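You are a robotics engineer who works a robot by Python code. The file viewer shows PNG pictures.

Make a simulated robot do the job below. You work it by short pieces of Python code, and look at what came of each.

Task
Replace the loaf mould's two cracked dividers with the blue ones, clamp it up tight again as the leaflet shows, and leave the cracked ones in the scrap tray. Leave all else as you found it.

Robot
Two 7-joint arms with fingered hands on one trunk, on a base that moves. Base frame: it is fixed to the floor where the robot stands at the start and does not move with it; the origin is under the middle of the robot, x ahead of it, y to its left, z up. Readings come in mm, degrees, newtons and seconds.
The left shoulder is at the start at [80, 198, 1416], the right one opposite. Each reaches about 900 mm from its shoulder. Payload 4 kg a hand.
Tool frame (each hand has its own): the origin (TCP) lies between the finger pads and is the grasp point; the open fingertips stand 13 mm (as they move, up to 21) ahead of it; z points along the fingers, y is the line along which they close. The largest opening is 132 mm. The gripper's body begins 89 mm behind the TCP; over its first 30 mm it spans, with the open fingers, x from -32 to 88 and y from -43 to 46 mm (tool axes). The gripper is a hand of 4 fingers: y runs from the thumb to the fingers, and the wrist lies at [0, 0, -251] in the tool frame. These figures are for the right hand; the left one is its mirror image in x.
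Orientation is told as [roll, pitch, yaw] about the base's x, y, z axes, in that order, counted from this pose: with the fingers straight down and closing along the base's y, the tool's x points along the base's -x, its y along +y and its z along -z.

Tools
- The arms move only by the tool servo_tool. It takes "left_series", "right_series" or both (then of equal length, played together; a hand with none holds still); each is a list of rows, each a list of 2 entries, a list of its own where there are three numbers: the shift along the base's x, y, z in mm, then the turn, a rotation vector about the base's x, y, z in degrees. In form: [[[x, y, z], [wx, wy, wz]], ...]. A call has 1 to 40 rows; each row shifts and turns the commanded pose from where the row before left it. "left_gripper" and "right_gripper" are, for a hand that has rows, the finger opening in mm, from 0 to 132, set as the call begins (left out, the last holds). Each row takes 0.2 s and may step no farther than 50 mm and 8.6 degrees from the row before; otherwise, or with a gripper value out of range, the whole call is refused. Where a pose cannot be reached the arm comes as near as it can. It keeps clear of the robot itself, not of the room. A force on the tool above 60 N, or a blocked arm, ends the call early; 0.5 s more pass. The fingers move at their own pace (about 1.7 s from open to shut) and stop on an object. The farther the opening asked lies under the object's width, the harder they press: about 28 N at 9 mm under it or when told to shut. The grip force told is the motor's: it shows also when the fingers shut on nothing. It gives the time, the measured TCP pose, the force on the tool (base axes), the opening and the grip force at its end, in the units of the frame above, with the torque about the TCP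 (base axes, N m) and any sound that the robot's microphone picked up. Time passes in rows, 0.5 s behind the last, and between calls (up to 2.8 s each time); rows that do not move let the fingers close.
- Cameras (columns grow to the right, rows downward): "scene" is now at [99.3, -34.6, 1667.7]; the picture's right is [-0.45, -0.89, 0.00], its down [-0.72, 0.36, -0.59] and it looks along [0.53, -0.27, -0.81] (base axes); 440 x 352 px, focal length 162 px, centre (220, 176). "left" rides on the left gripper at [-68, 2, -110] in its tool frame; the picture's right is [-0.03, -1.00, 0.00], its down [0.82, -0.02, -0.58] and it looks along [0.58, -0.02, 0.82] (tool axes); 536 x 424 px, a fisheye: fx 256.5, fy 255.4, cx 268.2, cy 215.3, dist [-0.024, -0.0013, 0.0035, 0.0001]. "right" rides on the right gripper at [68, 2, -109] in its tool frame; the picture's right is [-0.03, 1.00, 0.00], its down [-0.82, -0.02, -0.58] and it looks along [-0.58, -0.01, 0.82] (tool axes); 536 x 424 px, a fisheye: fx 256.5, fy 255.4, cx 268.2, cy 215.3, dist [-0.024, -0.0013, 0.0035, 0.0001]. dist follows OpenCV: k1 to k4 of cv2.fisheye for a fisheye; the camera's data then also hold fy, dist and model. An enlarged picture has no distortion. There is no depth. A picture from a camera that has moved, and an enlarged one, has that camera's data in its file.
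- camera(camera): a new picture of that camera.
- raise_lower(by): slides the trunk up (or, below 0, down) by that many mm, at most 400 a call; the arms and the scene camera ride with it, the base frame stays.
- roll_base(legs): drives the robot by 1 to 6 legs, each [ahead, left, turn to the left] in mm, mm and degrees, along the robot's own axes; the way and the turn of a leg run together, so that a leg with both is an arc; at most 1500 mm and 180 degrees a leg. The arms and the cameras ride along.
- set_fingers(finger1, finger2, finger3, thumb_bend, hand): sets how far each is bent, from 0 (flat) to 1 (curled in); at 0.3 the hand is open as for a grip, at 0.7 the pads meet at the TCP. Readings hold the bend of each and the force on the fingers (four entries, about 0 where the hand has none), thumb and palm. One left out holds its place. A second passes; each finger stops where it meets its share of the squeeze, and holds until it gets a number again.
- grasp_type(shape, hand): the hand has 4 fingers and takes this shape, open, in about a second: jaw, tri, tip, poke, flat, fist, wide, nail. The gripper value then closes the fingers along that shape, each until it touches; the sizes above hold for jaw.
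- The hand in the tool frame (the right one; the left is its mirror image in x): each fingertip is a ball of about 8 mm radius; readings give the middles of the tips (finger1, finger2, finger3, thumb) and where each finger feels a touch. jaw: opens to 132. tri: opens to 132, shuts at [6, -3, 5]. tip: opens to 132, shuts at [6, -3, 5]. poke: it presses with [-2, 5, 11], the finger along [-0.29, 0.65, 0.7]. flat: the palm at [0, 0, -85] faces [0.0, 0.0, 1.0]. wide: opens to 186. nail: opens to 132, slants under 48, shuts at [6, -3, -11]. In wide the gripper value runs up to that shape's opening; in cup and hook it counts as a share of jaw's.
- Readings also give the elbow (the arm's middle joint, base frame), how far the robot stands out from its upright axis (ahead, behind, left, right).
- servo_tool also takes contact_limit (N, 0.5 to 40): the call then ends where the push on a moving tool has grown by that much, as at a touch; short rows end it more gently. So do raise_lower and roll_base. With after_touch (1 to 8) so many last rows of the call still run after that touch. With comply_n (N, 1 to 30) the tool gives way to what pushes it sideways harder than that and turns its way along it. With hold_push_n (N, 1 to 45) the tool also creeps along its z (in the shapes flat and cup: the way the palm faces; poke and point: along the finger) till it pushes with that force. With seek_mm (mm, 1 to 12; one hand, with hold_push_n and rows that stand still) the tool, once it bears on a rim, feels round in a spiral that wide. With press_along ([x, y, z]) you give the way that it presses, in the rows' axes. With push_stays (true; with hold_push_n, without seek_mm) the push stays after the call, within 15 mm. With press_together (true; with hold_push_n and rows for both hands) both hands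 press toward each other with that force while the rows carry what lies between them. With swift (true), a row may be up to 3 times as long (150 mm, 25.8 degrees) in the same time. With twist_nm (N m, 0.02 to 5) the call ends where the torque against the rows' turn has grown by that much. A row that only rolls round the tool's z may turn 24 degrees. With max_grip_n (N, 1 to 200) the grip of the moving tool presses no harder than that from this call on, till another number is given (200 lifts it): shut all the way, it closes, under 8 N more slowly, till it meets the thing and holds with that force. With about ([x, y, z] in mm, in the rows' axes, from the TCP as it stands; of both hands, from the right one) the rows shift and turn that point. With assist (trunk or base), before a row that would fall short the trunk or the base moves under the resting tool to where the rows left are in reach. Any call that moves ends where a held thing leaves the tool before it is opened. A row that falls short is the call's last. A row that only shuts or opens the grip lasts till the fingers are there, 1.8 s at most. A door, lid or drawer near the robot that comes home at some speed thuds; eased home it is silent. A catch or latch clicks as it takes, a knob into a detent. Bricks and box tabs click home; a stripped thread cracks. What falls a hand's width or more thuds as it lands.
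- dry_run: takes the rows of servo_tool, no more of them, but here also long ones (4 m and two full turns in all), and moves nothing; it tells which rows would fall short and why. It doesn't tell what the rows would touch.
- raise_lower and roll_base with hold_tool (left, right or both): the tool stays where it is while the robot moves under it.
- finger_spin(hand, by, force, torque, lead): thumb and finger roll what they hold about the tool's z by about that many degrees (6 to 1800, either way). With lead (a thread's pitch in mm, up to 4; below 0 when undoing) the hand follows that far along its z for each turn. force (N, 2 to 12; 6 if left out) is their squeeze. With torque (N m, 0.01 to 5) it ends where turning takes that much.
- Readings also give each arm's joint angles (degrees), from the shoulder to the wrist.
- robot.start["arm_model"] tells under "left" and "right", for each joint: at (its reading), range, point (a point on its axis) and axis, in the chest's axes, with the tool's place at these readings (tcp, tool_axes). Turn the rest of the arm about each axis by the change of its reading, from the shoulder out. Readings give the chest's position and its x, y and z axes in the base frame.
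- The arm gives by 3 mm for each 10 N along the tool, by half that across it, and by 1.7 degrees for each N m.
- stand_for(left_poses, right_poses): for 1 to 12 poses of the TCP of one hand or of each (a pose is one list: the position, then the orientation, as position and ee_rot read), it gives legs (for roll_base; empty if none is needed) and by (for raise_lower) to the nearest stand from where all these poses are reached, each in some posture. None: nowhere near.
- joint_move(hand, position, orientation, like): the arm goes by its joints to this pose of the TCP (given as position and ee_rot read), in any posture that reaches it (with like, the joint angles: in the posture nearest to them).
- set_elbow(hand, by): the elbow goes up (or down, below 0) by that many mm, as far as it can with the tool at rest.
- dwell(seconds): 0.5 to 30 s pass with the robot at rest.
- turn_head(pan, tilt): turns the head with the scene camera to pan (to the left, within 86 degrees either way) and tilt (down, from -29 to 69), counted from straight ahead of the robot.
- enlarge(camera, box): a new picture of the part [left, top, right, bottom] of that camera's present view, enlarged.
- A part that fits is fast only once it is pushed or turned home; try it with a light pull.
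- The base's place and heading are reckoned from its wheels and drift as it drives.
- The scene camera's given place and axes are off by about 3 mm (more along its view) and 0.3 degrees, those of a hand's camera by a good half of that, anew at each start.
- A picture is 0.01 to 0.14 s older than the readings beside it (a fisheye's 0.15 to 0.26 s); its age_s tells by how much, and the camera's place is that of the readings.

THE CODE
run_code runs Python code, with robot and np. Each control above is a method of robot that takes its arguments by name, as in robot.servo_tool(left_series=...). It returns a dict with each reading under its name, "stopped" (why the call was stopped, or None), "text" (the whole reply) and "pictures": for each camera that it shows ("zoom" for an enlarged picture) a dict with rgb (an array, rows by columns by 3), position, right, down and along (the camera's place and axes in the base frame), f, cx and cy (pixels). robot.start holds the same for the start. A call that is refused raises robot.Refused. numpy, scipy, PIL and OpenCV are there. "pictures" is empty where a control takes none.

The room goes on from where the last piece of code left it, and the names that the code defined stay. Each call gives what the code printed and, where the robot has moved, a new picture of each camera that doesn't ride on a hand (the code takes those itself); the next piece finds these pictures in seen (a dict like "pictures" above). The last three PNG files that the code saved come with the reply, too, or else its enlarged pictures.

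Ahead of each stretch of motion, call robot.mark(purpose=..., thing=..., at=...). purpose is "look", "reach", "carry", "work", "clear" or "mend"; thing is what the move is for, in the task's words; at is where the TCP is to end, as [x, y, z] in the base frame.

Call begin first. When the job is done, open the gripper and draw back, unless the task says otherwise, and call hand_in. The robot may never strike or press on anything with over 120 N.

Request:
begin()

```text
The code runs in /workdir/runs/start0.
clock: 0.0
left_position: [634.5, -39.3, 1083.4]
left_ee_rot: [0.1, 0.0, 0.0]
left_ft_force: [-1.0, -0.4, -0.2]
left_moment: [-0.03, 0.0, 0.02]
left_width: 131.7
left_grasp_force: 0.1
left_shape: jaw
left_bend: [0.3, 0.3, 0.3, 0.3]
left_finger forces: [0.0, 0.1, 0.1, 0.1, 0.1, 0.0]
left_fingertips: [[-17.9, 74.4, 5.1], [18.0, 74.5, 4.7], [17.6, -74.1, 5.1], [-18.0, -74.2, 5.1]]
left_joint angles: [-23.1, 55.1, 4.7, 50.3, 124.4, 142.2, -122.6]
left_elbow: [355.2, 78.5, 1267.9]
right_position: [290.8, -355.9, 986.6]
right_ee_rot: [0.0, 0.0, 0.0]
right_ft_force: [0.1, 0.7, -0.4]
right_moment: [0.01, 0.02, 0.0]
right_width: 131.9
right_grasp_force: 0.1
right_shape: jaw
right_bend: [0.3, 0.3, 0.3, 0.3]
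right_finger forces: [0.1, 0.0, 0.0, 0.0, 0.0, 0.1]
right_fingertips: [[17.1, 73.4, 5.5], [-18.1, 73.8, 5.2], [-17.4, -73.3, 5.0], [18.2, -73.9, 4.8]]
right_joint angles: [36.9, -40.9, 57.0, 100.0, 112.5, 156.7, -14.5]
right_elbow: [59.0, -181.0, 1137.7]
trunk travel left (down, up): [-825.0, 15.0]
robot x, y, heading: [1.8, -0.5, 0.1]
stands out: [730.0, 275.0, 285.0, 438.0]
chest position: [3.2, -1.1, 1416.3]
chest axes: [[1.0, 0.0, -0.0022], [0.0, 1.0, 0.001], [0.0022, -0.001, 1.0]]
head pan, tilt: [-26.7, 53.6]
at 0 s; pictures: scene
```

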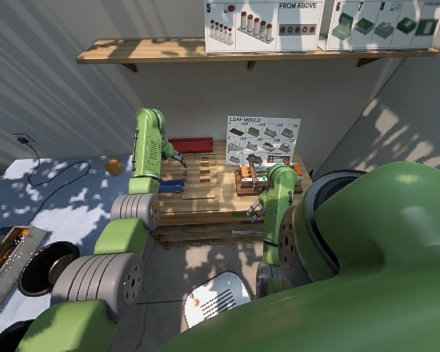

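```python
from PIL import Image
import numpy as np, json
print(robot.start.keys())
def save(p,name,scale=1):
    im=Image.fromarray(np.asarray(p['rgb']).astype(np.uint8))
    if scale!=1: im=im.resize((int(im.width*scale),int(im.height*scale)),Image.LANCZOS)
    im.save(name)
r=robot.enlarge(camera='scene',box=[220,108,310,180]); print(r['text']); z1=r['pictures']['zoom']; save(z1,'z1.png')
r=robot.enlarge(camera='scene',box=[220,140,320,220]); z2=r['pictures']['zoom']; save(z2,'z2.png')
r=robot.enlarge(camera='scene',box=[140,125,260,225]); z3=r['pictures']['zoom']; save(z3,'z3.png')
print({k:v for k,v in z1.items() if k!='rgb'}, z1['rgb'].shape)
```

```text
dict_keys(['stopped', 'text', 'clock', 'left_position', 'left_ee_rot', 'left_ft_force', 'left_moment', 'left_width', 'left_grasp_force', 'left_shape', 'left_bend', 'left_finger forces', 'left_fingertips', 'left_joint angles', 'left_elbow', 'right_position', 'right_ee_rot', 'right_ft_force', 'right_moment', 'right_width', 'right_grasp_force', 'right_shape', 'right_bend', 'right_finger forces', 'right_fingertips', 'right_joint angles', 'right_elbow', 'trunk travel left (down, up)', 'robot x, y, heading', 'stands out', 'chest position', 'chest axes', 'head pan, tilt', 'pictures', 'arm_model'])
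4.89 times; it has an f, cx and cy of its own
{'position': array([  99.3,  -34.6, 1667.7]), 'right': array([-4.487e-01, -8.937e-01,  1.000e-04]), 'down': array([-0.7207,  0.3618, -0.5914]), 'along': array([ 0.5285, -0.2655, -0.8064]), 'f': 792.0, 'cx': -0.0, 'cy': 332.4, 'age_s': 0.029} (352, 440, 3)
at 0 s; pictures: z1.png, z2.png, z3.png
```

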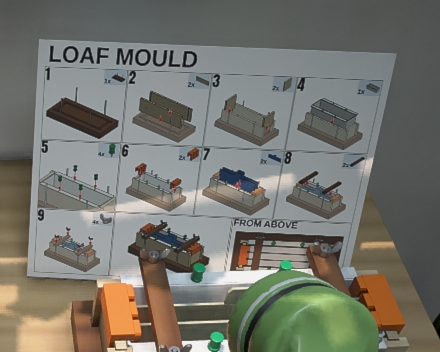

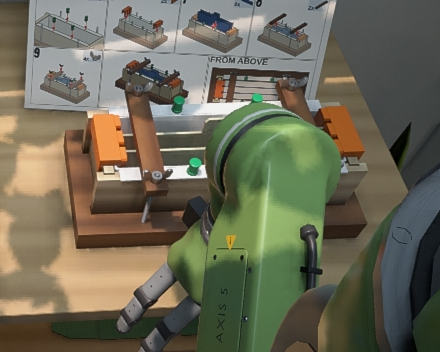

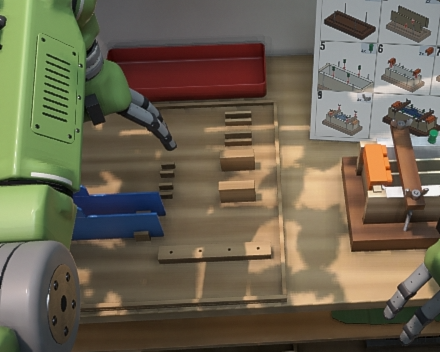

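```python
r=robot.enlarge(camera='scene',box=[226,114,300,173]); save(r['pictures']['zoom'],'z1.png',3)
r=robot.camera(camera='left'); L0=r['pictures']['left']; save(L0,'l.png',2)
r=robot.camera(camera='right'); R0=r['pictures']['right']; save(R0,'r.png',2)
print({k:v for k,v in R0.items() if k!='rgb'})
print(json.dumps(robot.start['arm_model'],default=lambda o:np.asarray(o).tolist()))
```

```text
{'position': array([ 222.1, -353.4, 1096.2]), 'right': array([2.630e-02, 9.997e-01, 3.000e-04]), 'down': array([ 0.8155, -0.0216,  0.5783]), 'along': array([ 0.578 , -0.0149, -0.8158]), 'f': 256.5, 'cx': 268.2, 'cy': 215.3, 'fy': 255.4, 'dist': array([-0.024 , -0.0013,  0.0035,  0.0001]), 'model': 'fisheye', 'age_s': 0.223}
{"left": {"at": [-23.05, 55.12, 4.65, 50.32, 124.36, 142.21, -122.57], "range": [[-107.0, 107.0], [-66.0, 124.0], [-26.0, 95.0], [2.0, 147.0], [-164.0, 164.0], [-164.0, 164.0], [-172.0, 172.0]], "point": [[76.7, 199.0, 100.2], [76.9, 198.9, 0.1], [203.9, 144.9, -95.6], [354.2, 80.9, -148.6], [450.0, 40.2, -148.7], [629.1, -36.1, -76.9], [629.3, -36.1, -146.9]], "axis": [[-0.0022, 0.001, 1.0], [-0.3916, -0.9201, 0.0], [-0.3916, -0.9201, 0.0], [-0.3916, -0.9201, 0.0], [-0.8634, 0.3674, -0.3458], [-0.4679, 0.7302, 0.4978], [-0.0035, 0.001, 1.0]], "slides": [false, false, false, false, false, false, false], "tcp": [630.0, -36.3, -328.3], "tool_axes": [[-1.0, -0.0001, -0.0035], [-0.0001, 1.0, -0.001], [0.0035, -0.001, -1.0]]}, "right": {"at": [36.95, -40.86, 56.95, 100.0, 112.5, 156.66, -14.47], "range": [[-107.0, 107.0], [-66.0, 124.0], [-26.0, 95.0], [2.0, 147.0], [-164.0, 164.0], [-164.0, 164.0], [-172.0, 172.0]], "point": [[76.7, -196.0, 100.6], [76.9, -196.1, 0.5], [-10.6, -130.2, -126.8], [54.6, -179.2, -278.0], [137.3, -241.4, -267.1], [286.0, -353.3, -175.5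], [286.3, -353.4, -245.5]], "axis": [[0.0022, -0.001, -1.0], [-0.6011, -0.7992, -0.0005], [-0.6011, -0.7992, -0.0005], [-0.6011, -0.7992, -0.0005], [0.7168, -0.5394, 0.4418], [0.8404, -0.2171, -0.4965], [0.0041, -0.0011, -1.0]], "slides": [false, false, false, false, false, false, false], "tcp": [287.0, -353.6, -426.8], "tool_axes": [[-1.0, 0.0002, -0.004], [0.0002, 1.0, -0.0011], [0.0041, -0.0011, -1.0]]}}
at 0 s; pictures: z1.png, l.png, r.png
```

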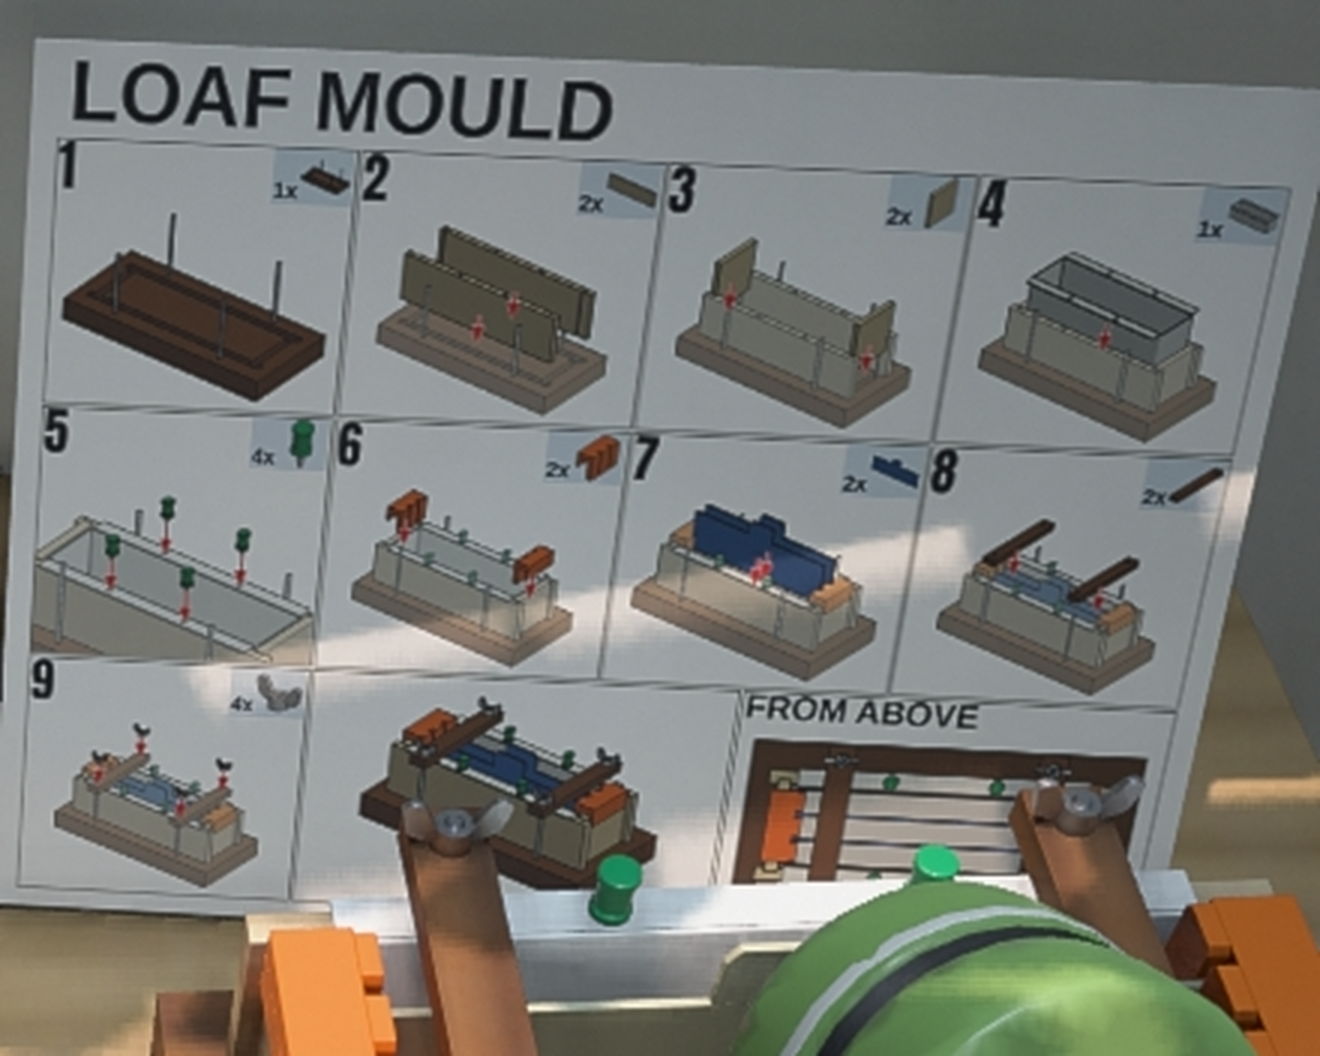

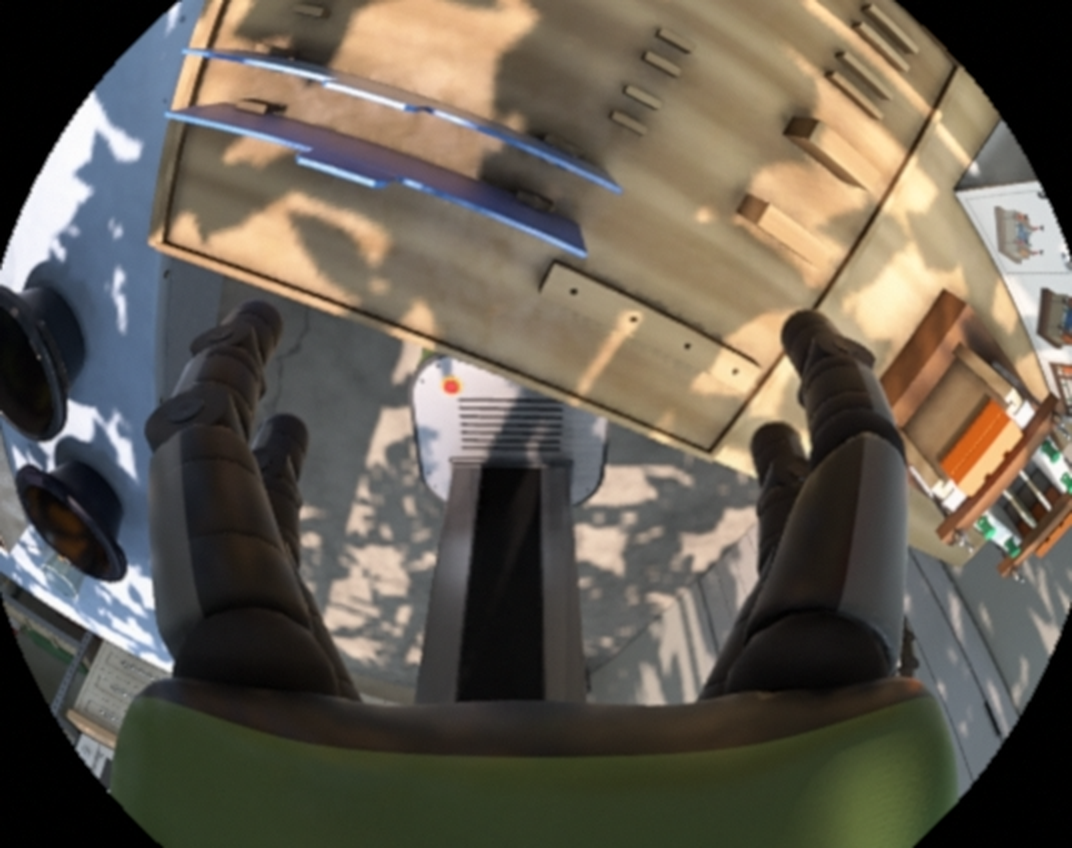

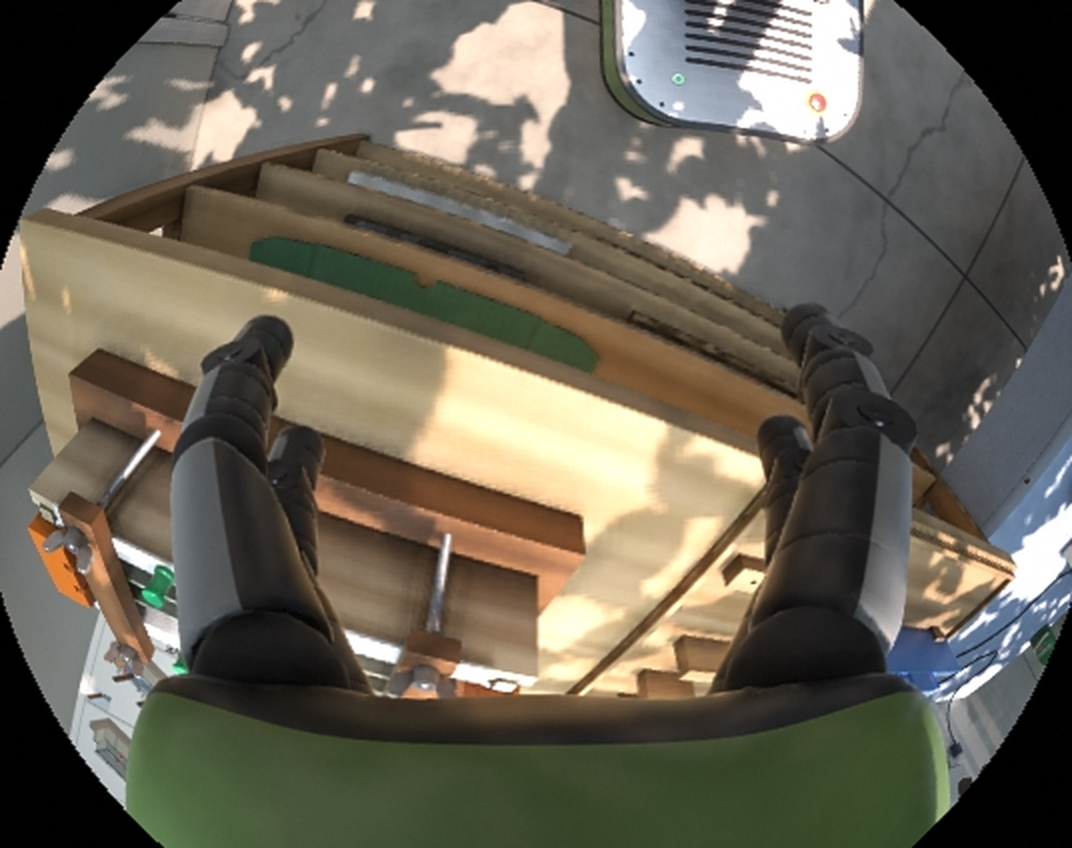

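```python
r=robot.enlarge(camera='scene',box=[228,150,288,198]); save(r['pictures']['zoom'],'z1.png',3);print(r['text'])
r=robot.enlarge(camera='right',box=[0,210,130,350]); save(r['pictures']['zoom'],'z2.png',2);print(r['text'],r['pictures']['zoom']['rgb'].shape)
r=robot.enlarge(camera='left',box=[430,140,536,300]); save(r['pictures']['zoom'],'z3.png',2);print(r['text'],r['pictures']['zoom']['rgb'].shape)
```

```text
7.33 times; it has an f, cx and cy of its own
0.96 times; it has an f, cx and cy of its own (536, 536, 3)
0.78 times; it has an f, cx and cy of its own (536, 536, 3)
at 0 s; pictures: z1.png, z2.png, z3.png
```

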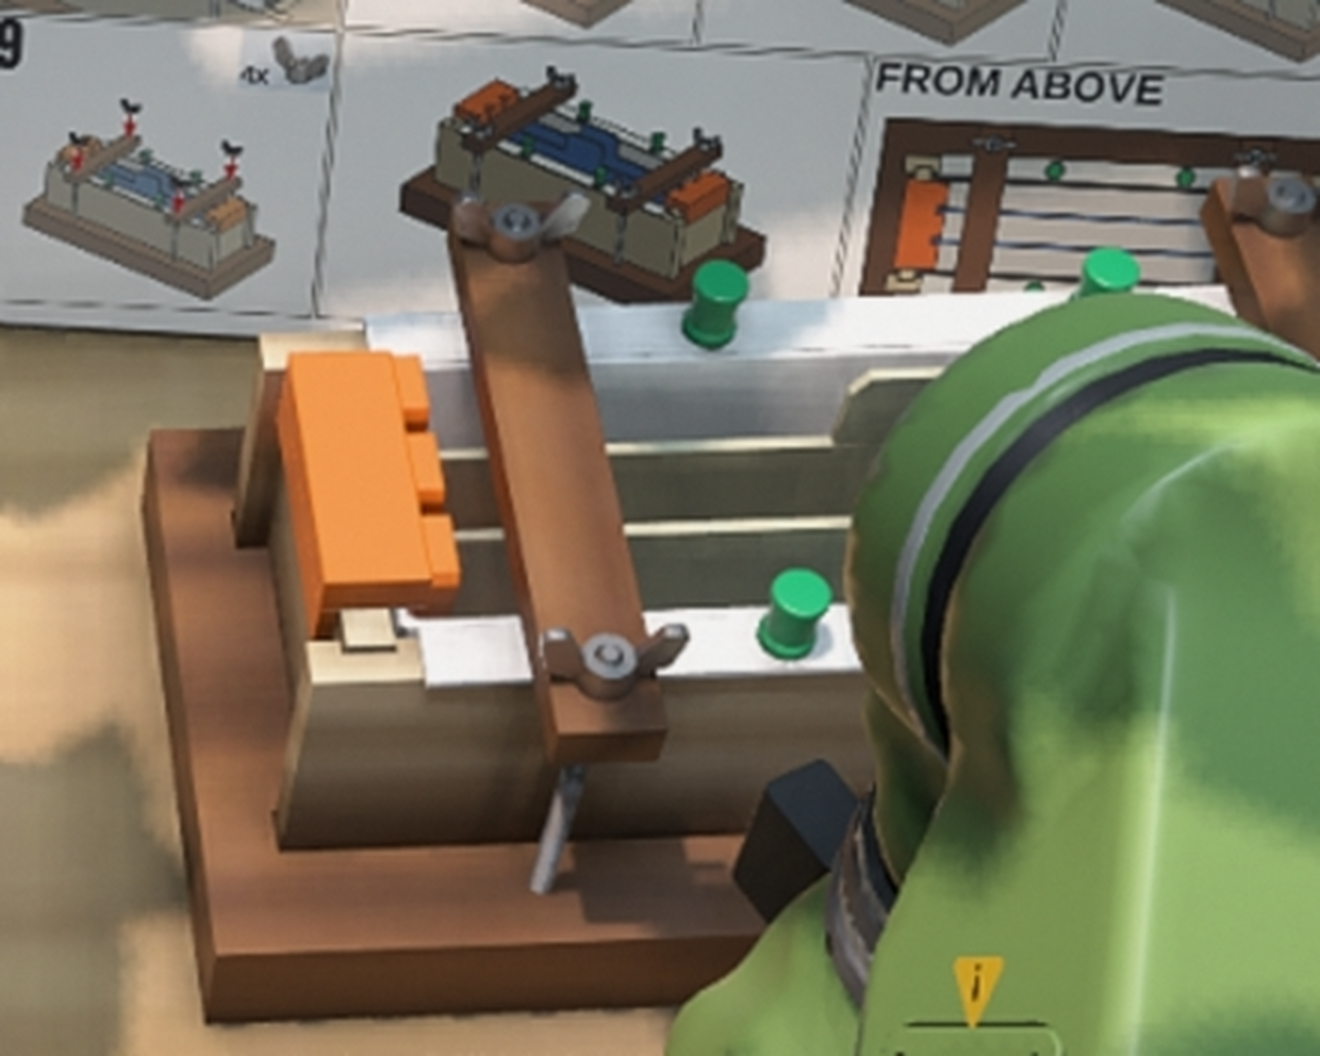

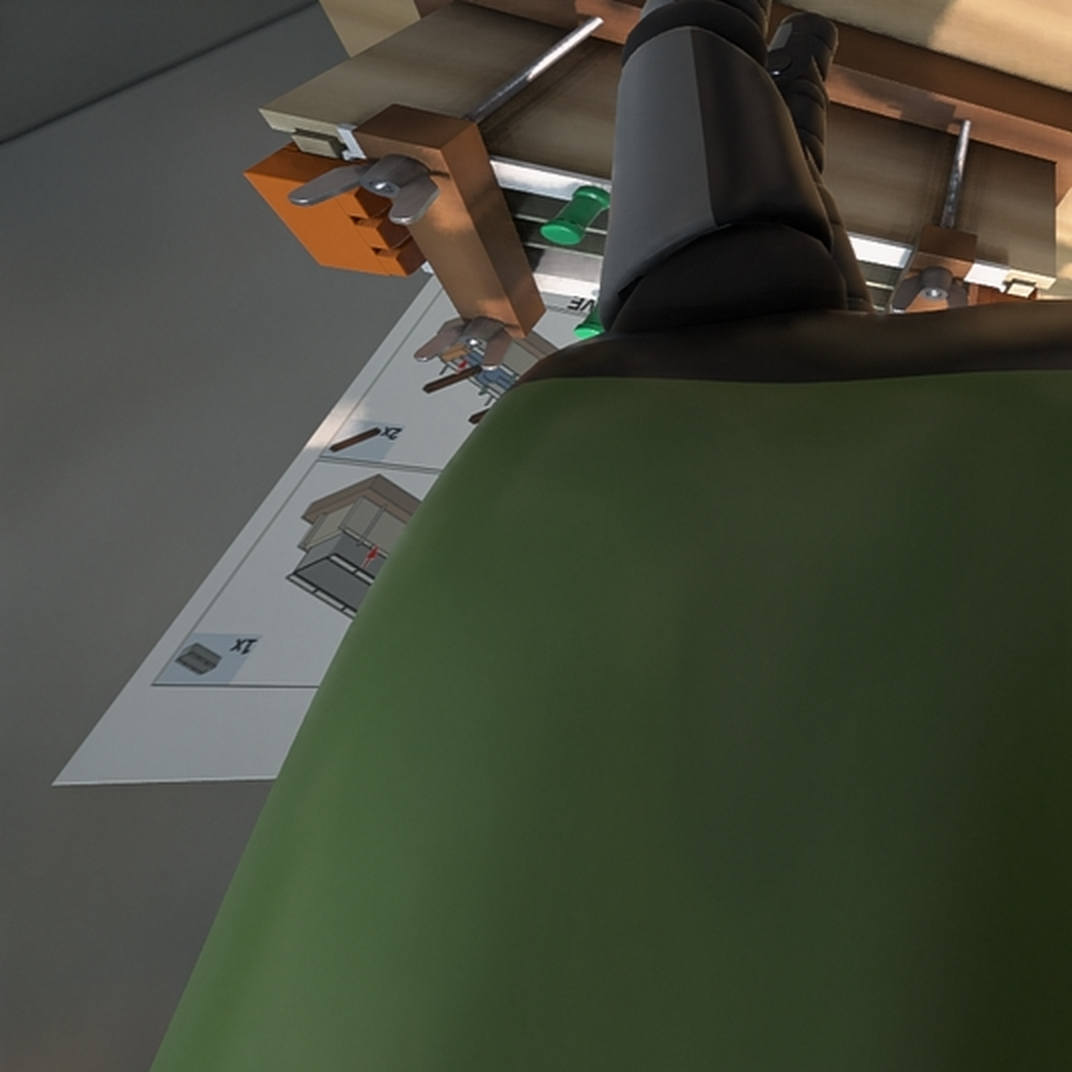

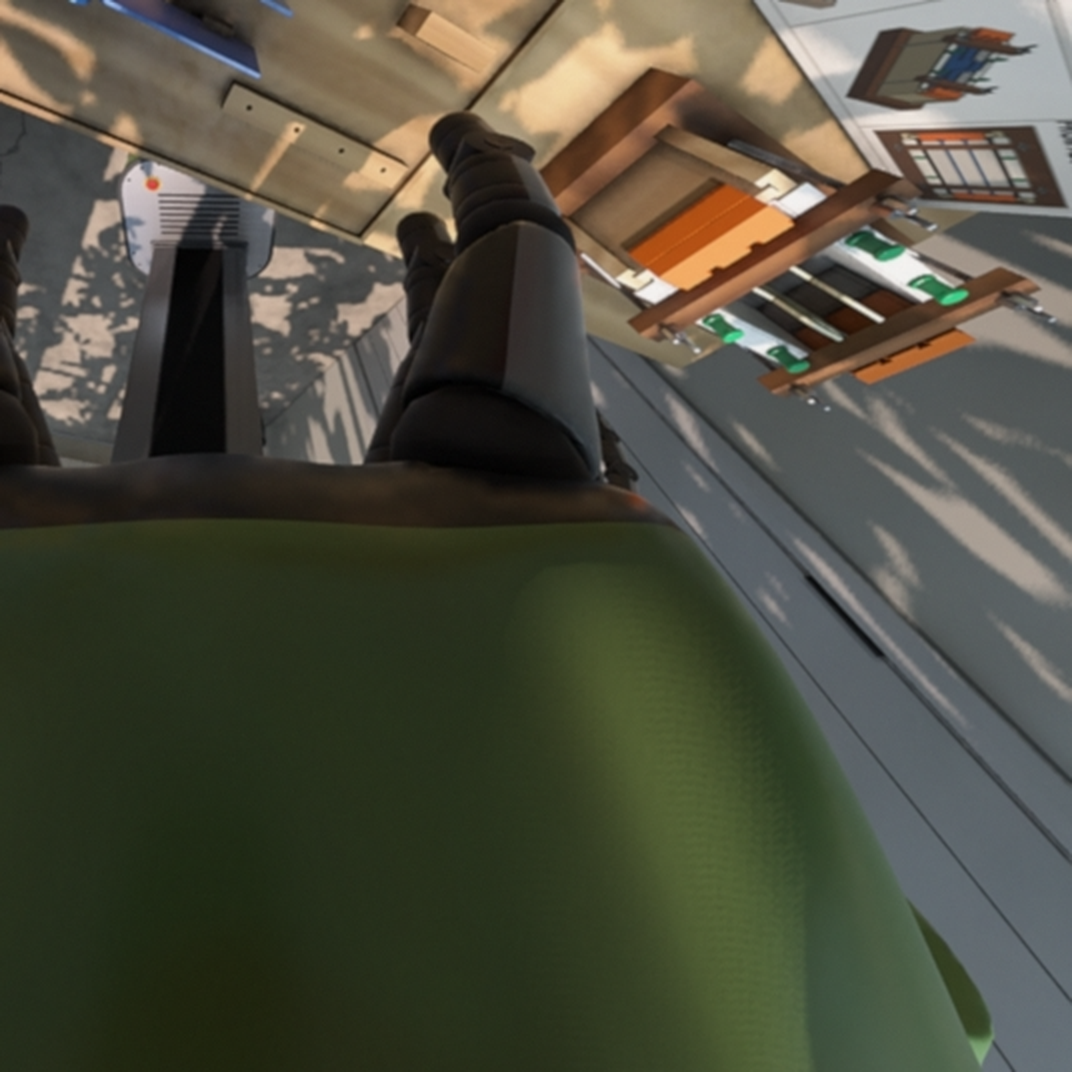

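```python
import cv2
from PIL import ImageDraw
from scipy.spatial.transform import Rotation as Rot
np.set_printoptions(precision=1,suppress=True,linewidth=150)
def ray(p,u,v):
    if p.get('model')=='fisheye':
        x=(u-p['cx'])/p['f']; y=(v-p['cy'])/p['fy']; td=np.hypot(x,y); k=p['dist']; th=td
        for _ in range(20): th=td/(1+k[0]*th**2+k[1]*th**4+k[2]*th**6+k[3]*th**8)
        s=np.sin(th)/max(td,1e-9); d=x*s*np.array(p['right'])+y*s*np.array(p['down'])+np.cos(th)*np.array(p['along'])
    else:
        d=(u-p['cx'])/p['f']*np.array(p['right'])+(v-p['cy'])/p.get('fy',p['f'])*np.array(p['down'])+np.array(p['along'])
    return np.array(p['position'],float),d/np.linalg.norm(d)
def proj(p,X):
    d=np.array(X,float)-p['position']; x,y,z=d@p['right'],d@p['down'],d@p['along']
    if p.get('model')=='fisheye':
        r=np.hypot(x,y); th=np.arctan2(r,z); k=p['dist']; td=th*(1+k[0]*th**2+k[1]*th**4+k[2]*th**6+k[3]*th**8)
        return np.array([p['cx']+p['f']*td*x/r,p['cy']+p['fy']*td*y/r])
    return np.array([p['cx']+p['f']*x/z,p['cy']+p.get('fy',p['f'])*y/z])
def atz(p,u,v,z):
    o,d=ray(p,u,v); return o+d*(z-o[2])/d[2]
def tri(*obs):
    A=np.zeros((3,3));b=np.zeros(3);R=[]
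    for p,u,v in obs:
        o,d=ray(p,u,v); M=np.eye(3)-np.outer(d,d); A+=M;b+=M@o;R.append((o,M))
    X=np.linalg.solve(A,b); return X,[round(float(np.linalg.norm(M@(X-o))),1) for o,M in R]
def Z(cam,box,name=None,s=2):
    r=robot.enlarge(camera=cam,box=[float(b) for b in box]); p=r['pictures']['zoom']
    if name: save(p,name,s)
    return p
def up(u,v,s): return (u+0.5)/s-0.5,(v+0.5)/s-0.5
zl1=Z('left',[460,195,525,285],'z1.png')
zr1=Z('right',[10,235,75,300],'z2.png')
zr2=Z('right',[170,260,280,360],'z3.png')
for p in (zl1,zr1,zr2): print({k:v for k,v in p.items() if k!='rgb'})
```

```text
{'position': array([ 703.2,  -36. , 1191.9]), 'right': array([ 0., -1., -0.]), 'down': array([-0.8, -0. ,  0.6]), 'along': array([-0.6, -0. , -0.8]), 'f': 684.2, 'cx': -649.8, 'cy': 151.2, 'age_s': 0.231}
{'position': array([ 222.1, -353.4, 1096.2]), 'right': array([0., 1., 0.]), 'down': array([ 0.8, -0. ,  0.6]), 'along': array([ 0.6, -0. , -0.8]), 'f': 635.7, 'cx': 1146.2, 'cy': 47.6, 'age_s': 0.223}
{'position': array([ 222.1, -353.4, 1096.2]), 'right': array([0., 1., 0.]), 'down': array([ 0.8, -0. ,  0.6]), 'along': array([ 0.6, -0. , -0.8]), 'f': 1039.1, 'cx': 481.8, 'cy': -180.6, 'age_s': 0.223}
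at 0 s; pictures: z1.png, z2.png, z3.png
```

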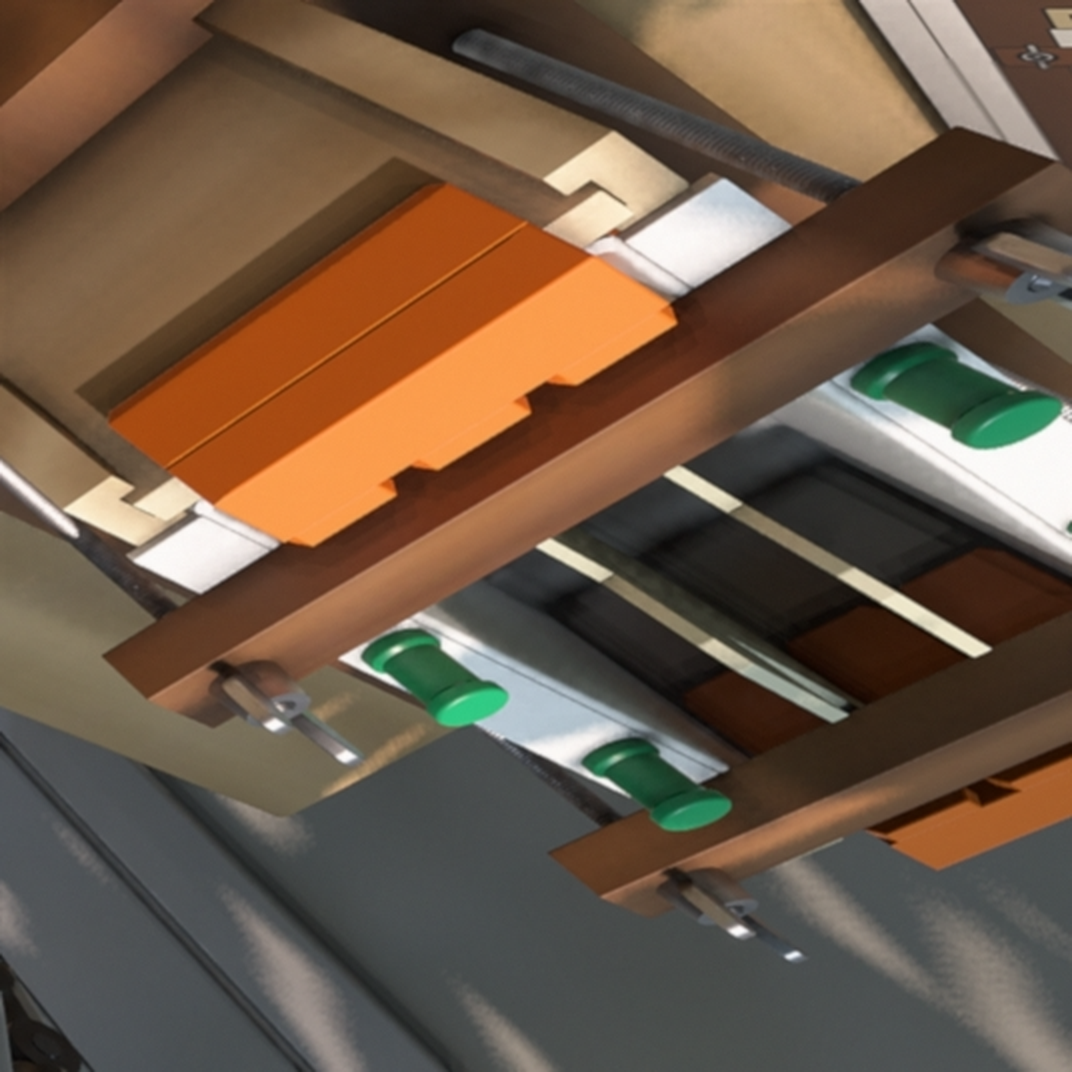

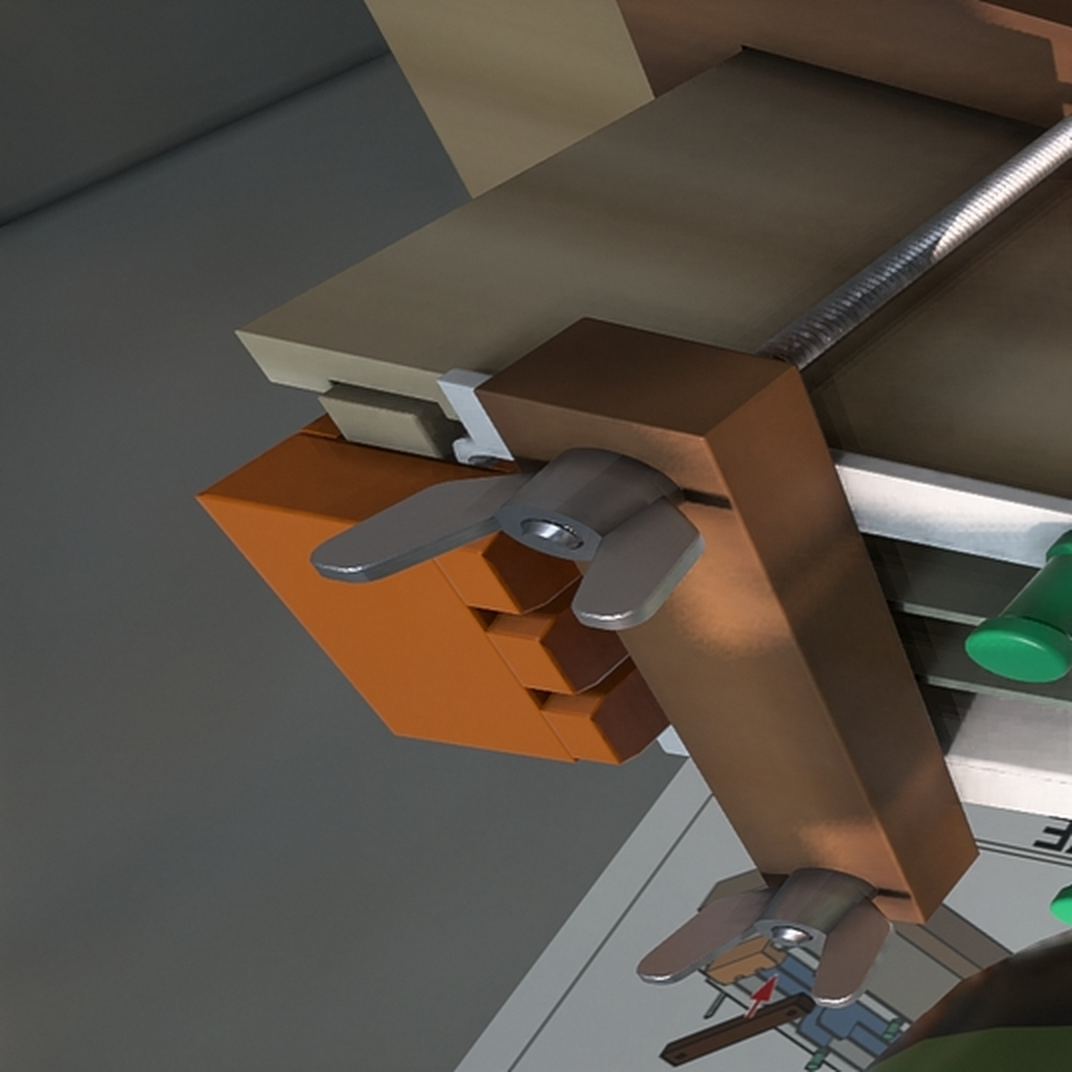

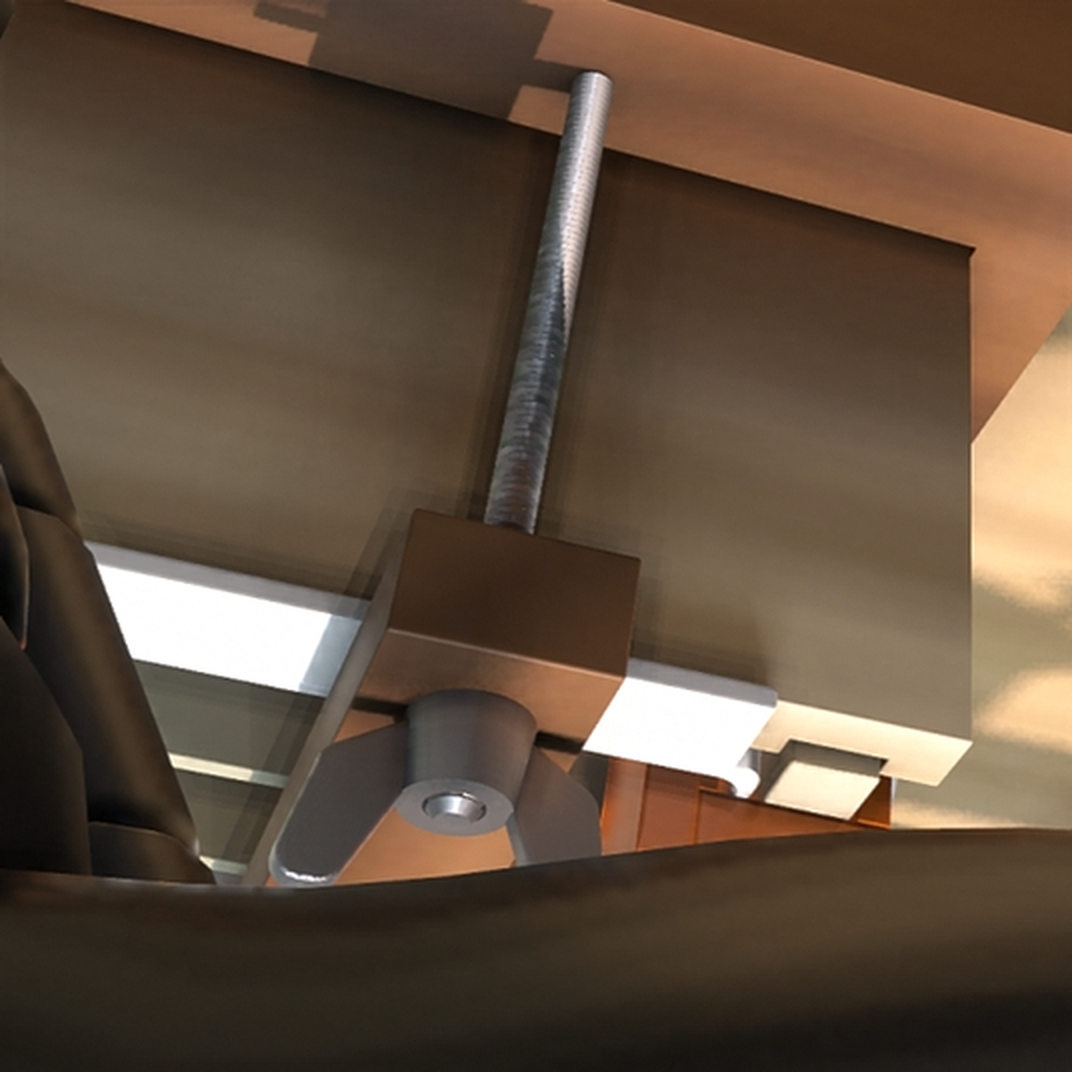

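```python
zs1=Z('scene',[228,150,288,198])
def O(p,u,v,s): return (p,)+up(u,v,s)
pts={}
pts['NL']=tri(O(zs1,608,655,3),O(zr2,453,806,2),O(zl1,288,705,2))
pts['NL_rl']=tri(O(zr2,453,806,2),O(zl1,288,705,2))
pts['NL_rs']=tri(O(zr2,453,806,2),O(zs1,608,655,3))
pts['FL']=tri(O(zs1,515,218,3),O(zl1,1037,285,2))
pts['NR']=tri(O(zr1,552,531,2),O(zl1,738,908,2))
pts['FR']=tri(O(zr1,790,936,2),O(zs1,1290,195,3))
pts['NLfoot']=tri(O(zs1,540,888,3),O(zr2,592,78,2))
pts['barL_nearleft_top']=tri(O(zs1,553,733,3),O(zr2,627,678,2),O(zl1,150,697,2))
pts['barL_nearright_top']=tri(O(zs1,665,729,3),O(zr2,388,628,2),O(zl1,213,727,2))
pts['barL_nearleft_bot']=tri(O(zs1,551,762,3),O(zr2,641,559,2),O(zl1,103,656,2))
pts['wall_nl_top']=tri(O(zs1,312,683,3),O(zr2,971,742,2),O(zl1,65,510,2))
pts['wall_nl_bot']=tri(O(zs1,280,850,3),O(zr2,972,250,2))
pts['pinNL']=tri(O(zs1,800,592,3),O(zl1,472,704,2))
pts['pinFL']=tri(O(zs1,720,281,3),O(zl1,1010,422,2))
for k,v in pts.items(): print(k,v)
zs2=Z('scene',[160,150,225,202],'z1.png',3)
zs3=Z('scene',[150,128,222,186],'z2.png',3)
zl2=Z('left',[70,0,330,150],'z3.png',2)
```

```text
NL (array([ 448.6, -414.3,  984.2]), [4.3, 3.6, 2.5])
NL_rl (array([ 452.3, -413.8,  985.2]), [1.3, 1.3])
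NL_rs (array([ 440.6, -410.2,  991.3]), [1.3, 1.3])
FL (array([ 571.1, -470.7,  981.8]), [0.7, 0.7])
NR (array([ 368.5, -600.7,  983.5]), [2.5, 2.5])
FR (array([ 481.4, -643.5,  992.6]), [0.6, 0.6])
NLfoot (array([ 438.4, -409.3,  893.3]), [2.2, 2.2])
barL_nearleft_top (array([ 440. , -395.3,  975.2]), [4.0, 3.5, 2.2])
barL_nearright_top (array([ 429. , -419.1,  975.2]), [3.8, 3.7, 2.1])
barL_nearleft_bot (array([ 439.3, -396. ,  962.1]), [3.7, 3.5, 2.1])
wall_nl_top (array([ 486.1, -359.4,  959.3]), [4.0, 3.6, 2.2])
wall_nl_bot (array([ 478.9, -357.1,  891.4]), [2.4, 2.4])
pinNL (array([ 443.9, -470.2,  975.8]), [1.3, 1.3])
pinFL (array([ 534.2, -510.3,  975.8]), [1.4, 1.4])
at 0 s; pictures: z1.png, z2.png, z3.png
```

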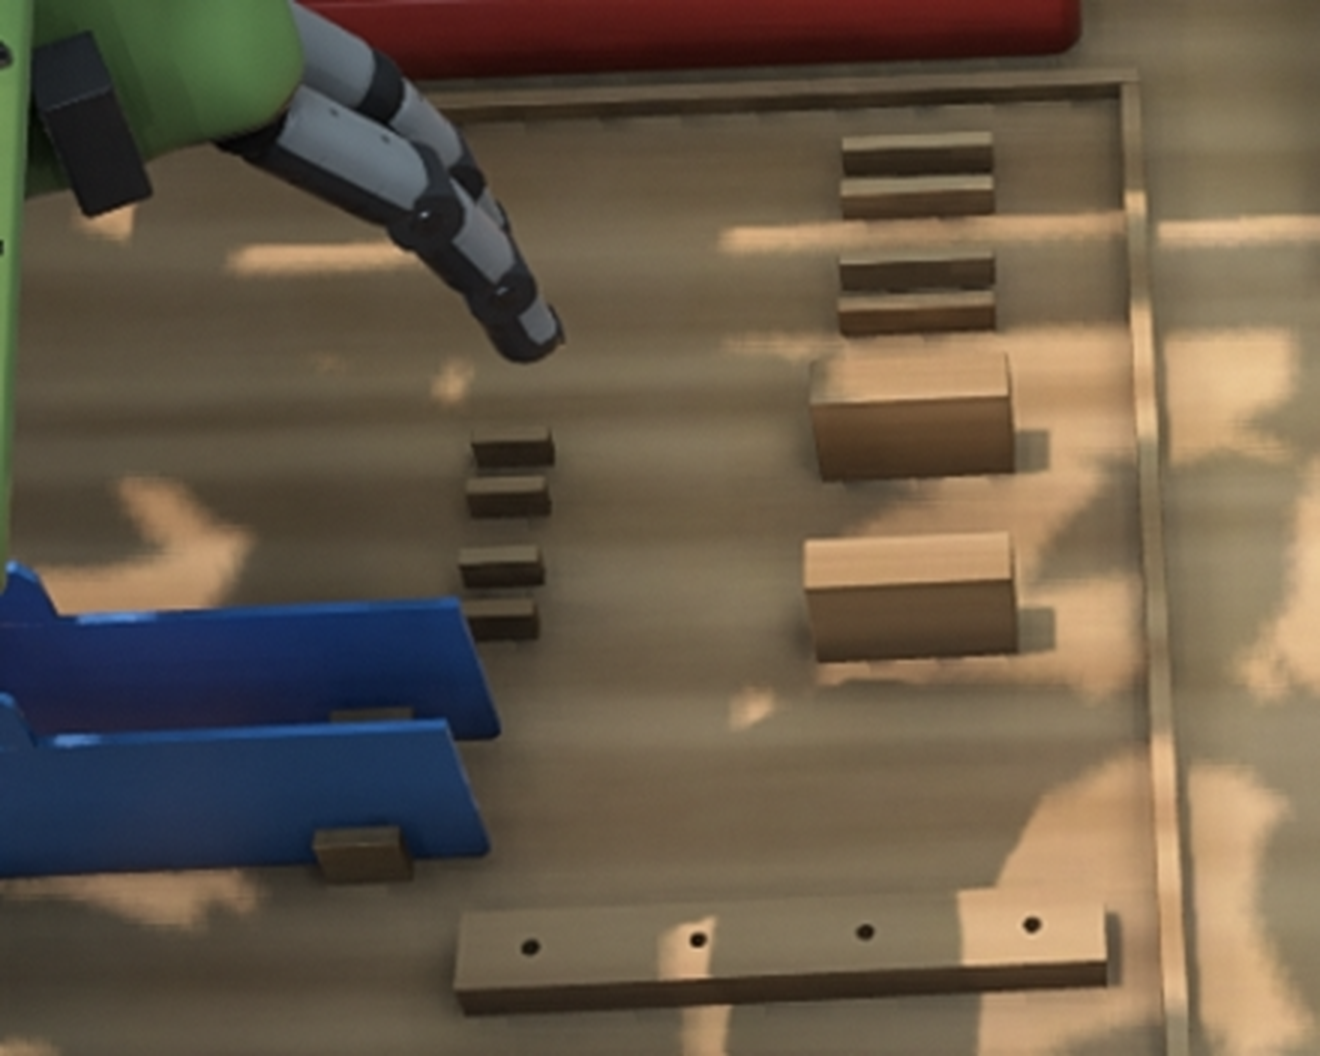

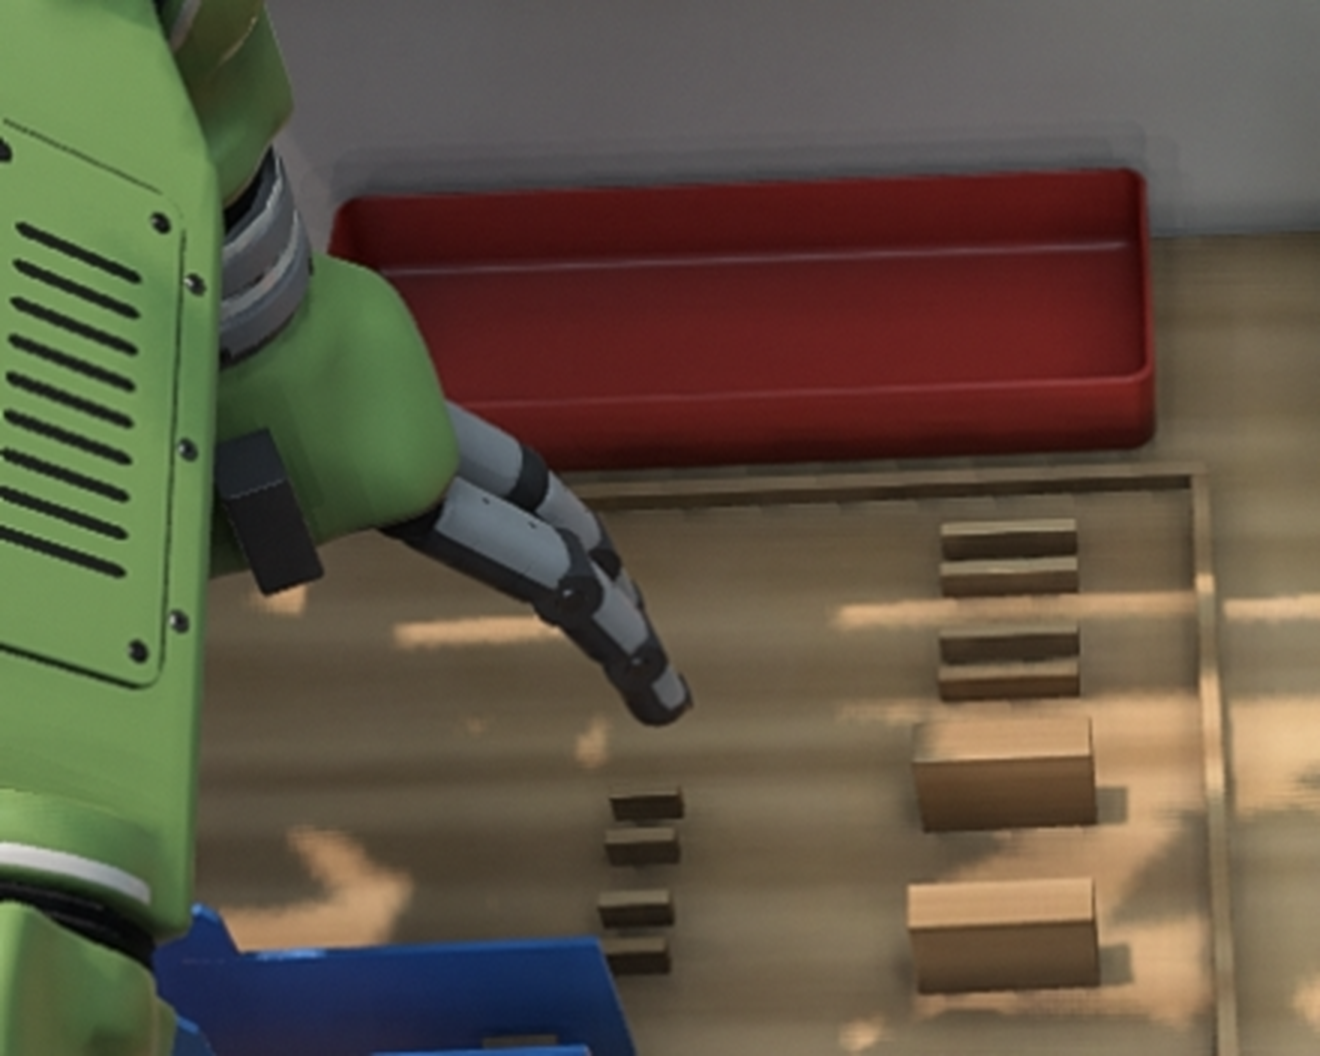

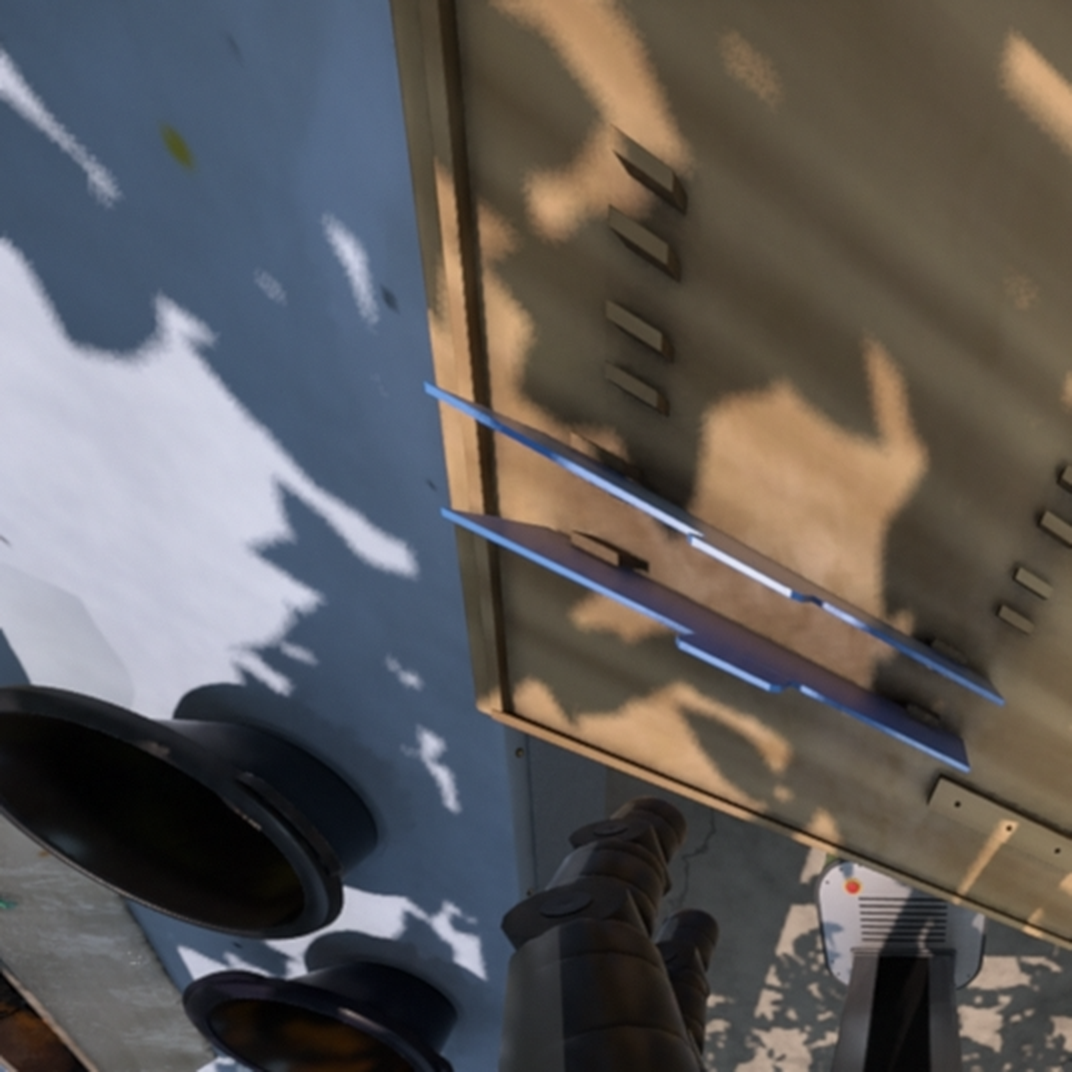

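```python
S0=robot.start['pictures']['scene']
pts={}
pts['hole1']=tri(O(zs2,530,946,3),O(zl2,958,804,2))
pts['hole2']=tri(O(zs2,698,940,3),O(zl2,1008,828,2))
pts['hole3']=tri(O(zs2,865,932,3),O(zl2,1057,851,2))
pts['hole4']=tri(O(zs2,1032,925,3),O(L0,735,371,2))
pts['blueN_R']=tri(O(zs2,446,720,3),O(zl2,968,768,2))
pts['blueF_R']=tri(O(zs2,458,600,3),O(zl2,1003,702,2))
for k,v in pts.items(): print(k,v)
zb=pts['blueN_R'][0][2]
print('blueN_L',atz(zl2,*up(443,512,2),zb),'blueF_L',atz(zl2,*up(426,386,2),zb))
for nm,(u,v) in dict(tray_fr=(1207,468),red_nr=(1150,445),wall=(1300,232),wall2=(1160,238)).items(): print(nm,atz(zs3,*up(u,v,3),870))
for nm,(u,v) in dict(red_nr=(1150,375),red_fr=(1143,170),red_fl=(340,200)).items(): print(nm,atz(zs3,*up(u,v,3),905))
for nm,(u,v) in dict(bench_nr=(22,222),bench_nl=(1013,577)).items(): print(nm,atz(R0,*up(u,v,2),868))
Z('scene',[60,0,280,176],'z1.png',2);Z('scene',[220,0,440,176],'z2.png',2);Z('scene',[130,150,350,326],'z3.png',2)
```

```text
hole1 (array([585.8, -64.2, 860.5]), [0.0, 0.0])
hole2 (array([ 566.8, -106.5,  860. ]), [0.2, 0.2])
hole3 (array([ 548. , -149.6,  860.8]), [0.4, 0.4])
hole4 (array([ 529.8, -192.5,  859.7]), [0.5, 0.5])
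blueN_R (array([628.6, -64.7, 916.1]), [0.6, 0.6])
blueF_R (array([665.8, -81.2, 915.3]), [0.1, 0.1])
blueN_L [738.2 191.4 916.1] blueF_L [777.  174.8 916.1]
tray_fr [ 802.6 -357.4  870. ]
red_nr [ 822.9 -343.5  870. ]
wall [ 903.  -447.2  870. ]
wall2 [ 924.8 -395.8  870. ]
red_nr [ 823.4 -345.1  905. ]
red_fr [ 926.8 -390.7  905. ]
red_fl [1049.9 -106.7  905. ]
bench_nr [ 205.  -692.7  868. ]
bench_nl [626.7 238.3 868. ]
at 0 s; pictures: z1.png, z2.png, z3.png
```

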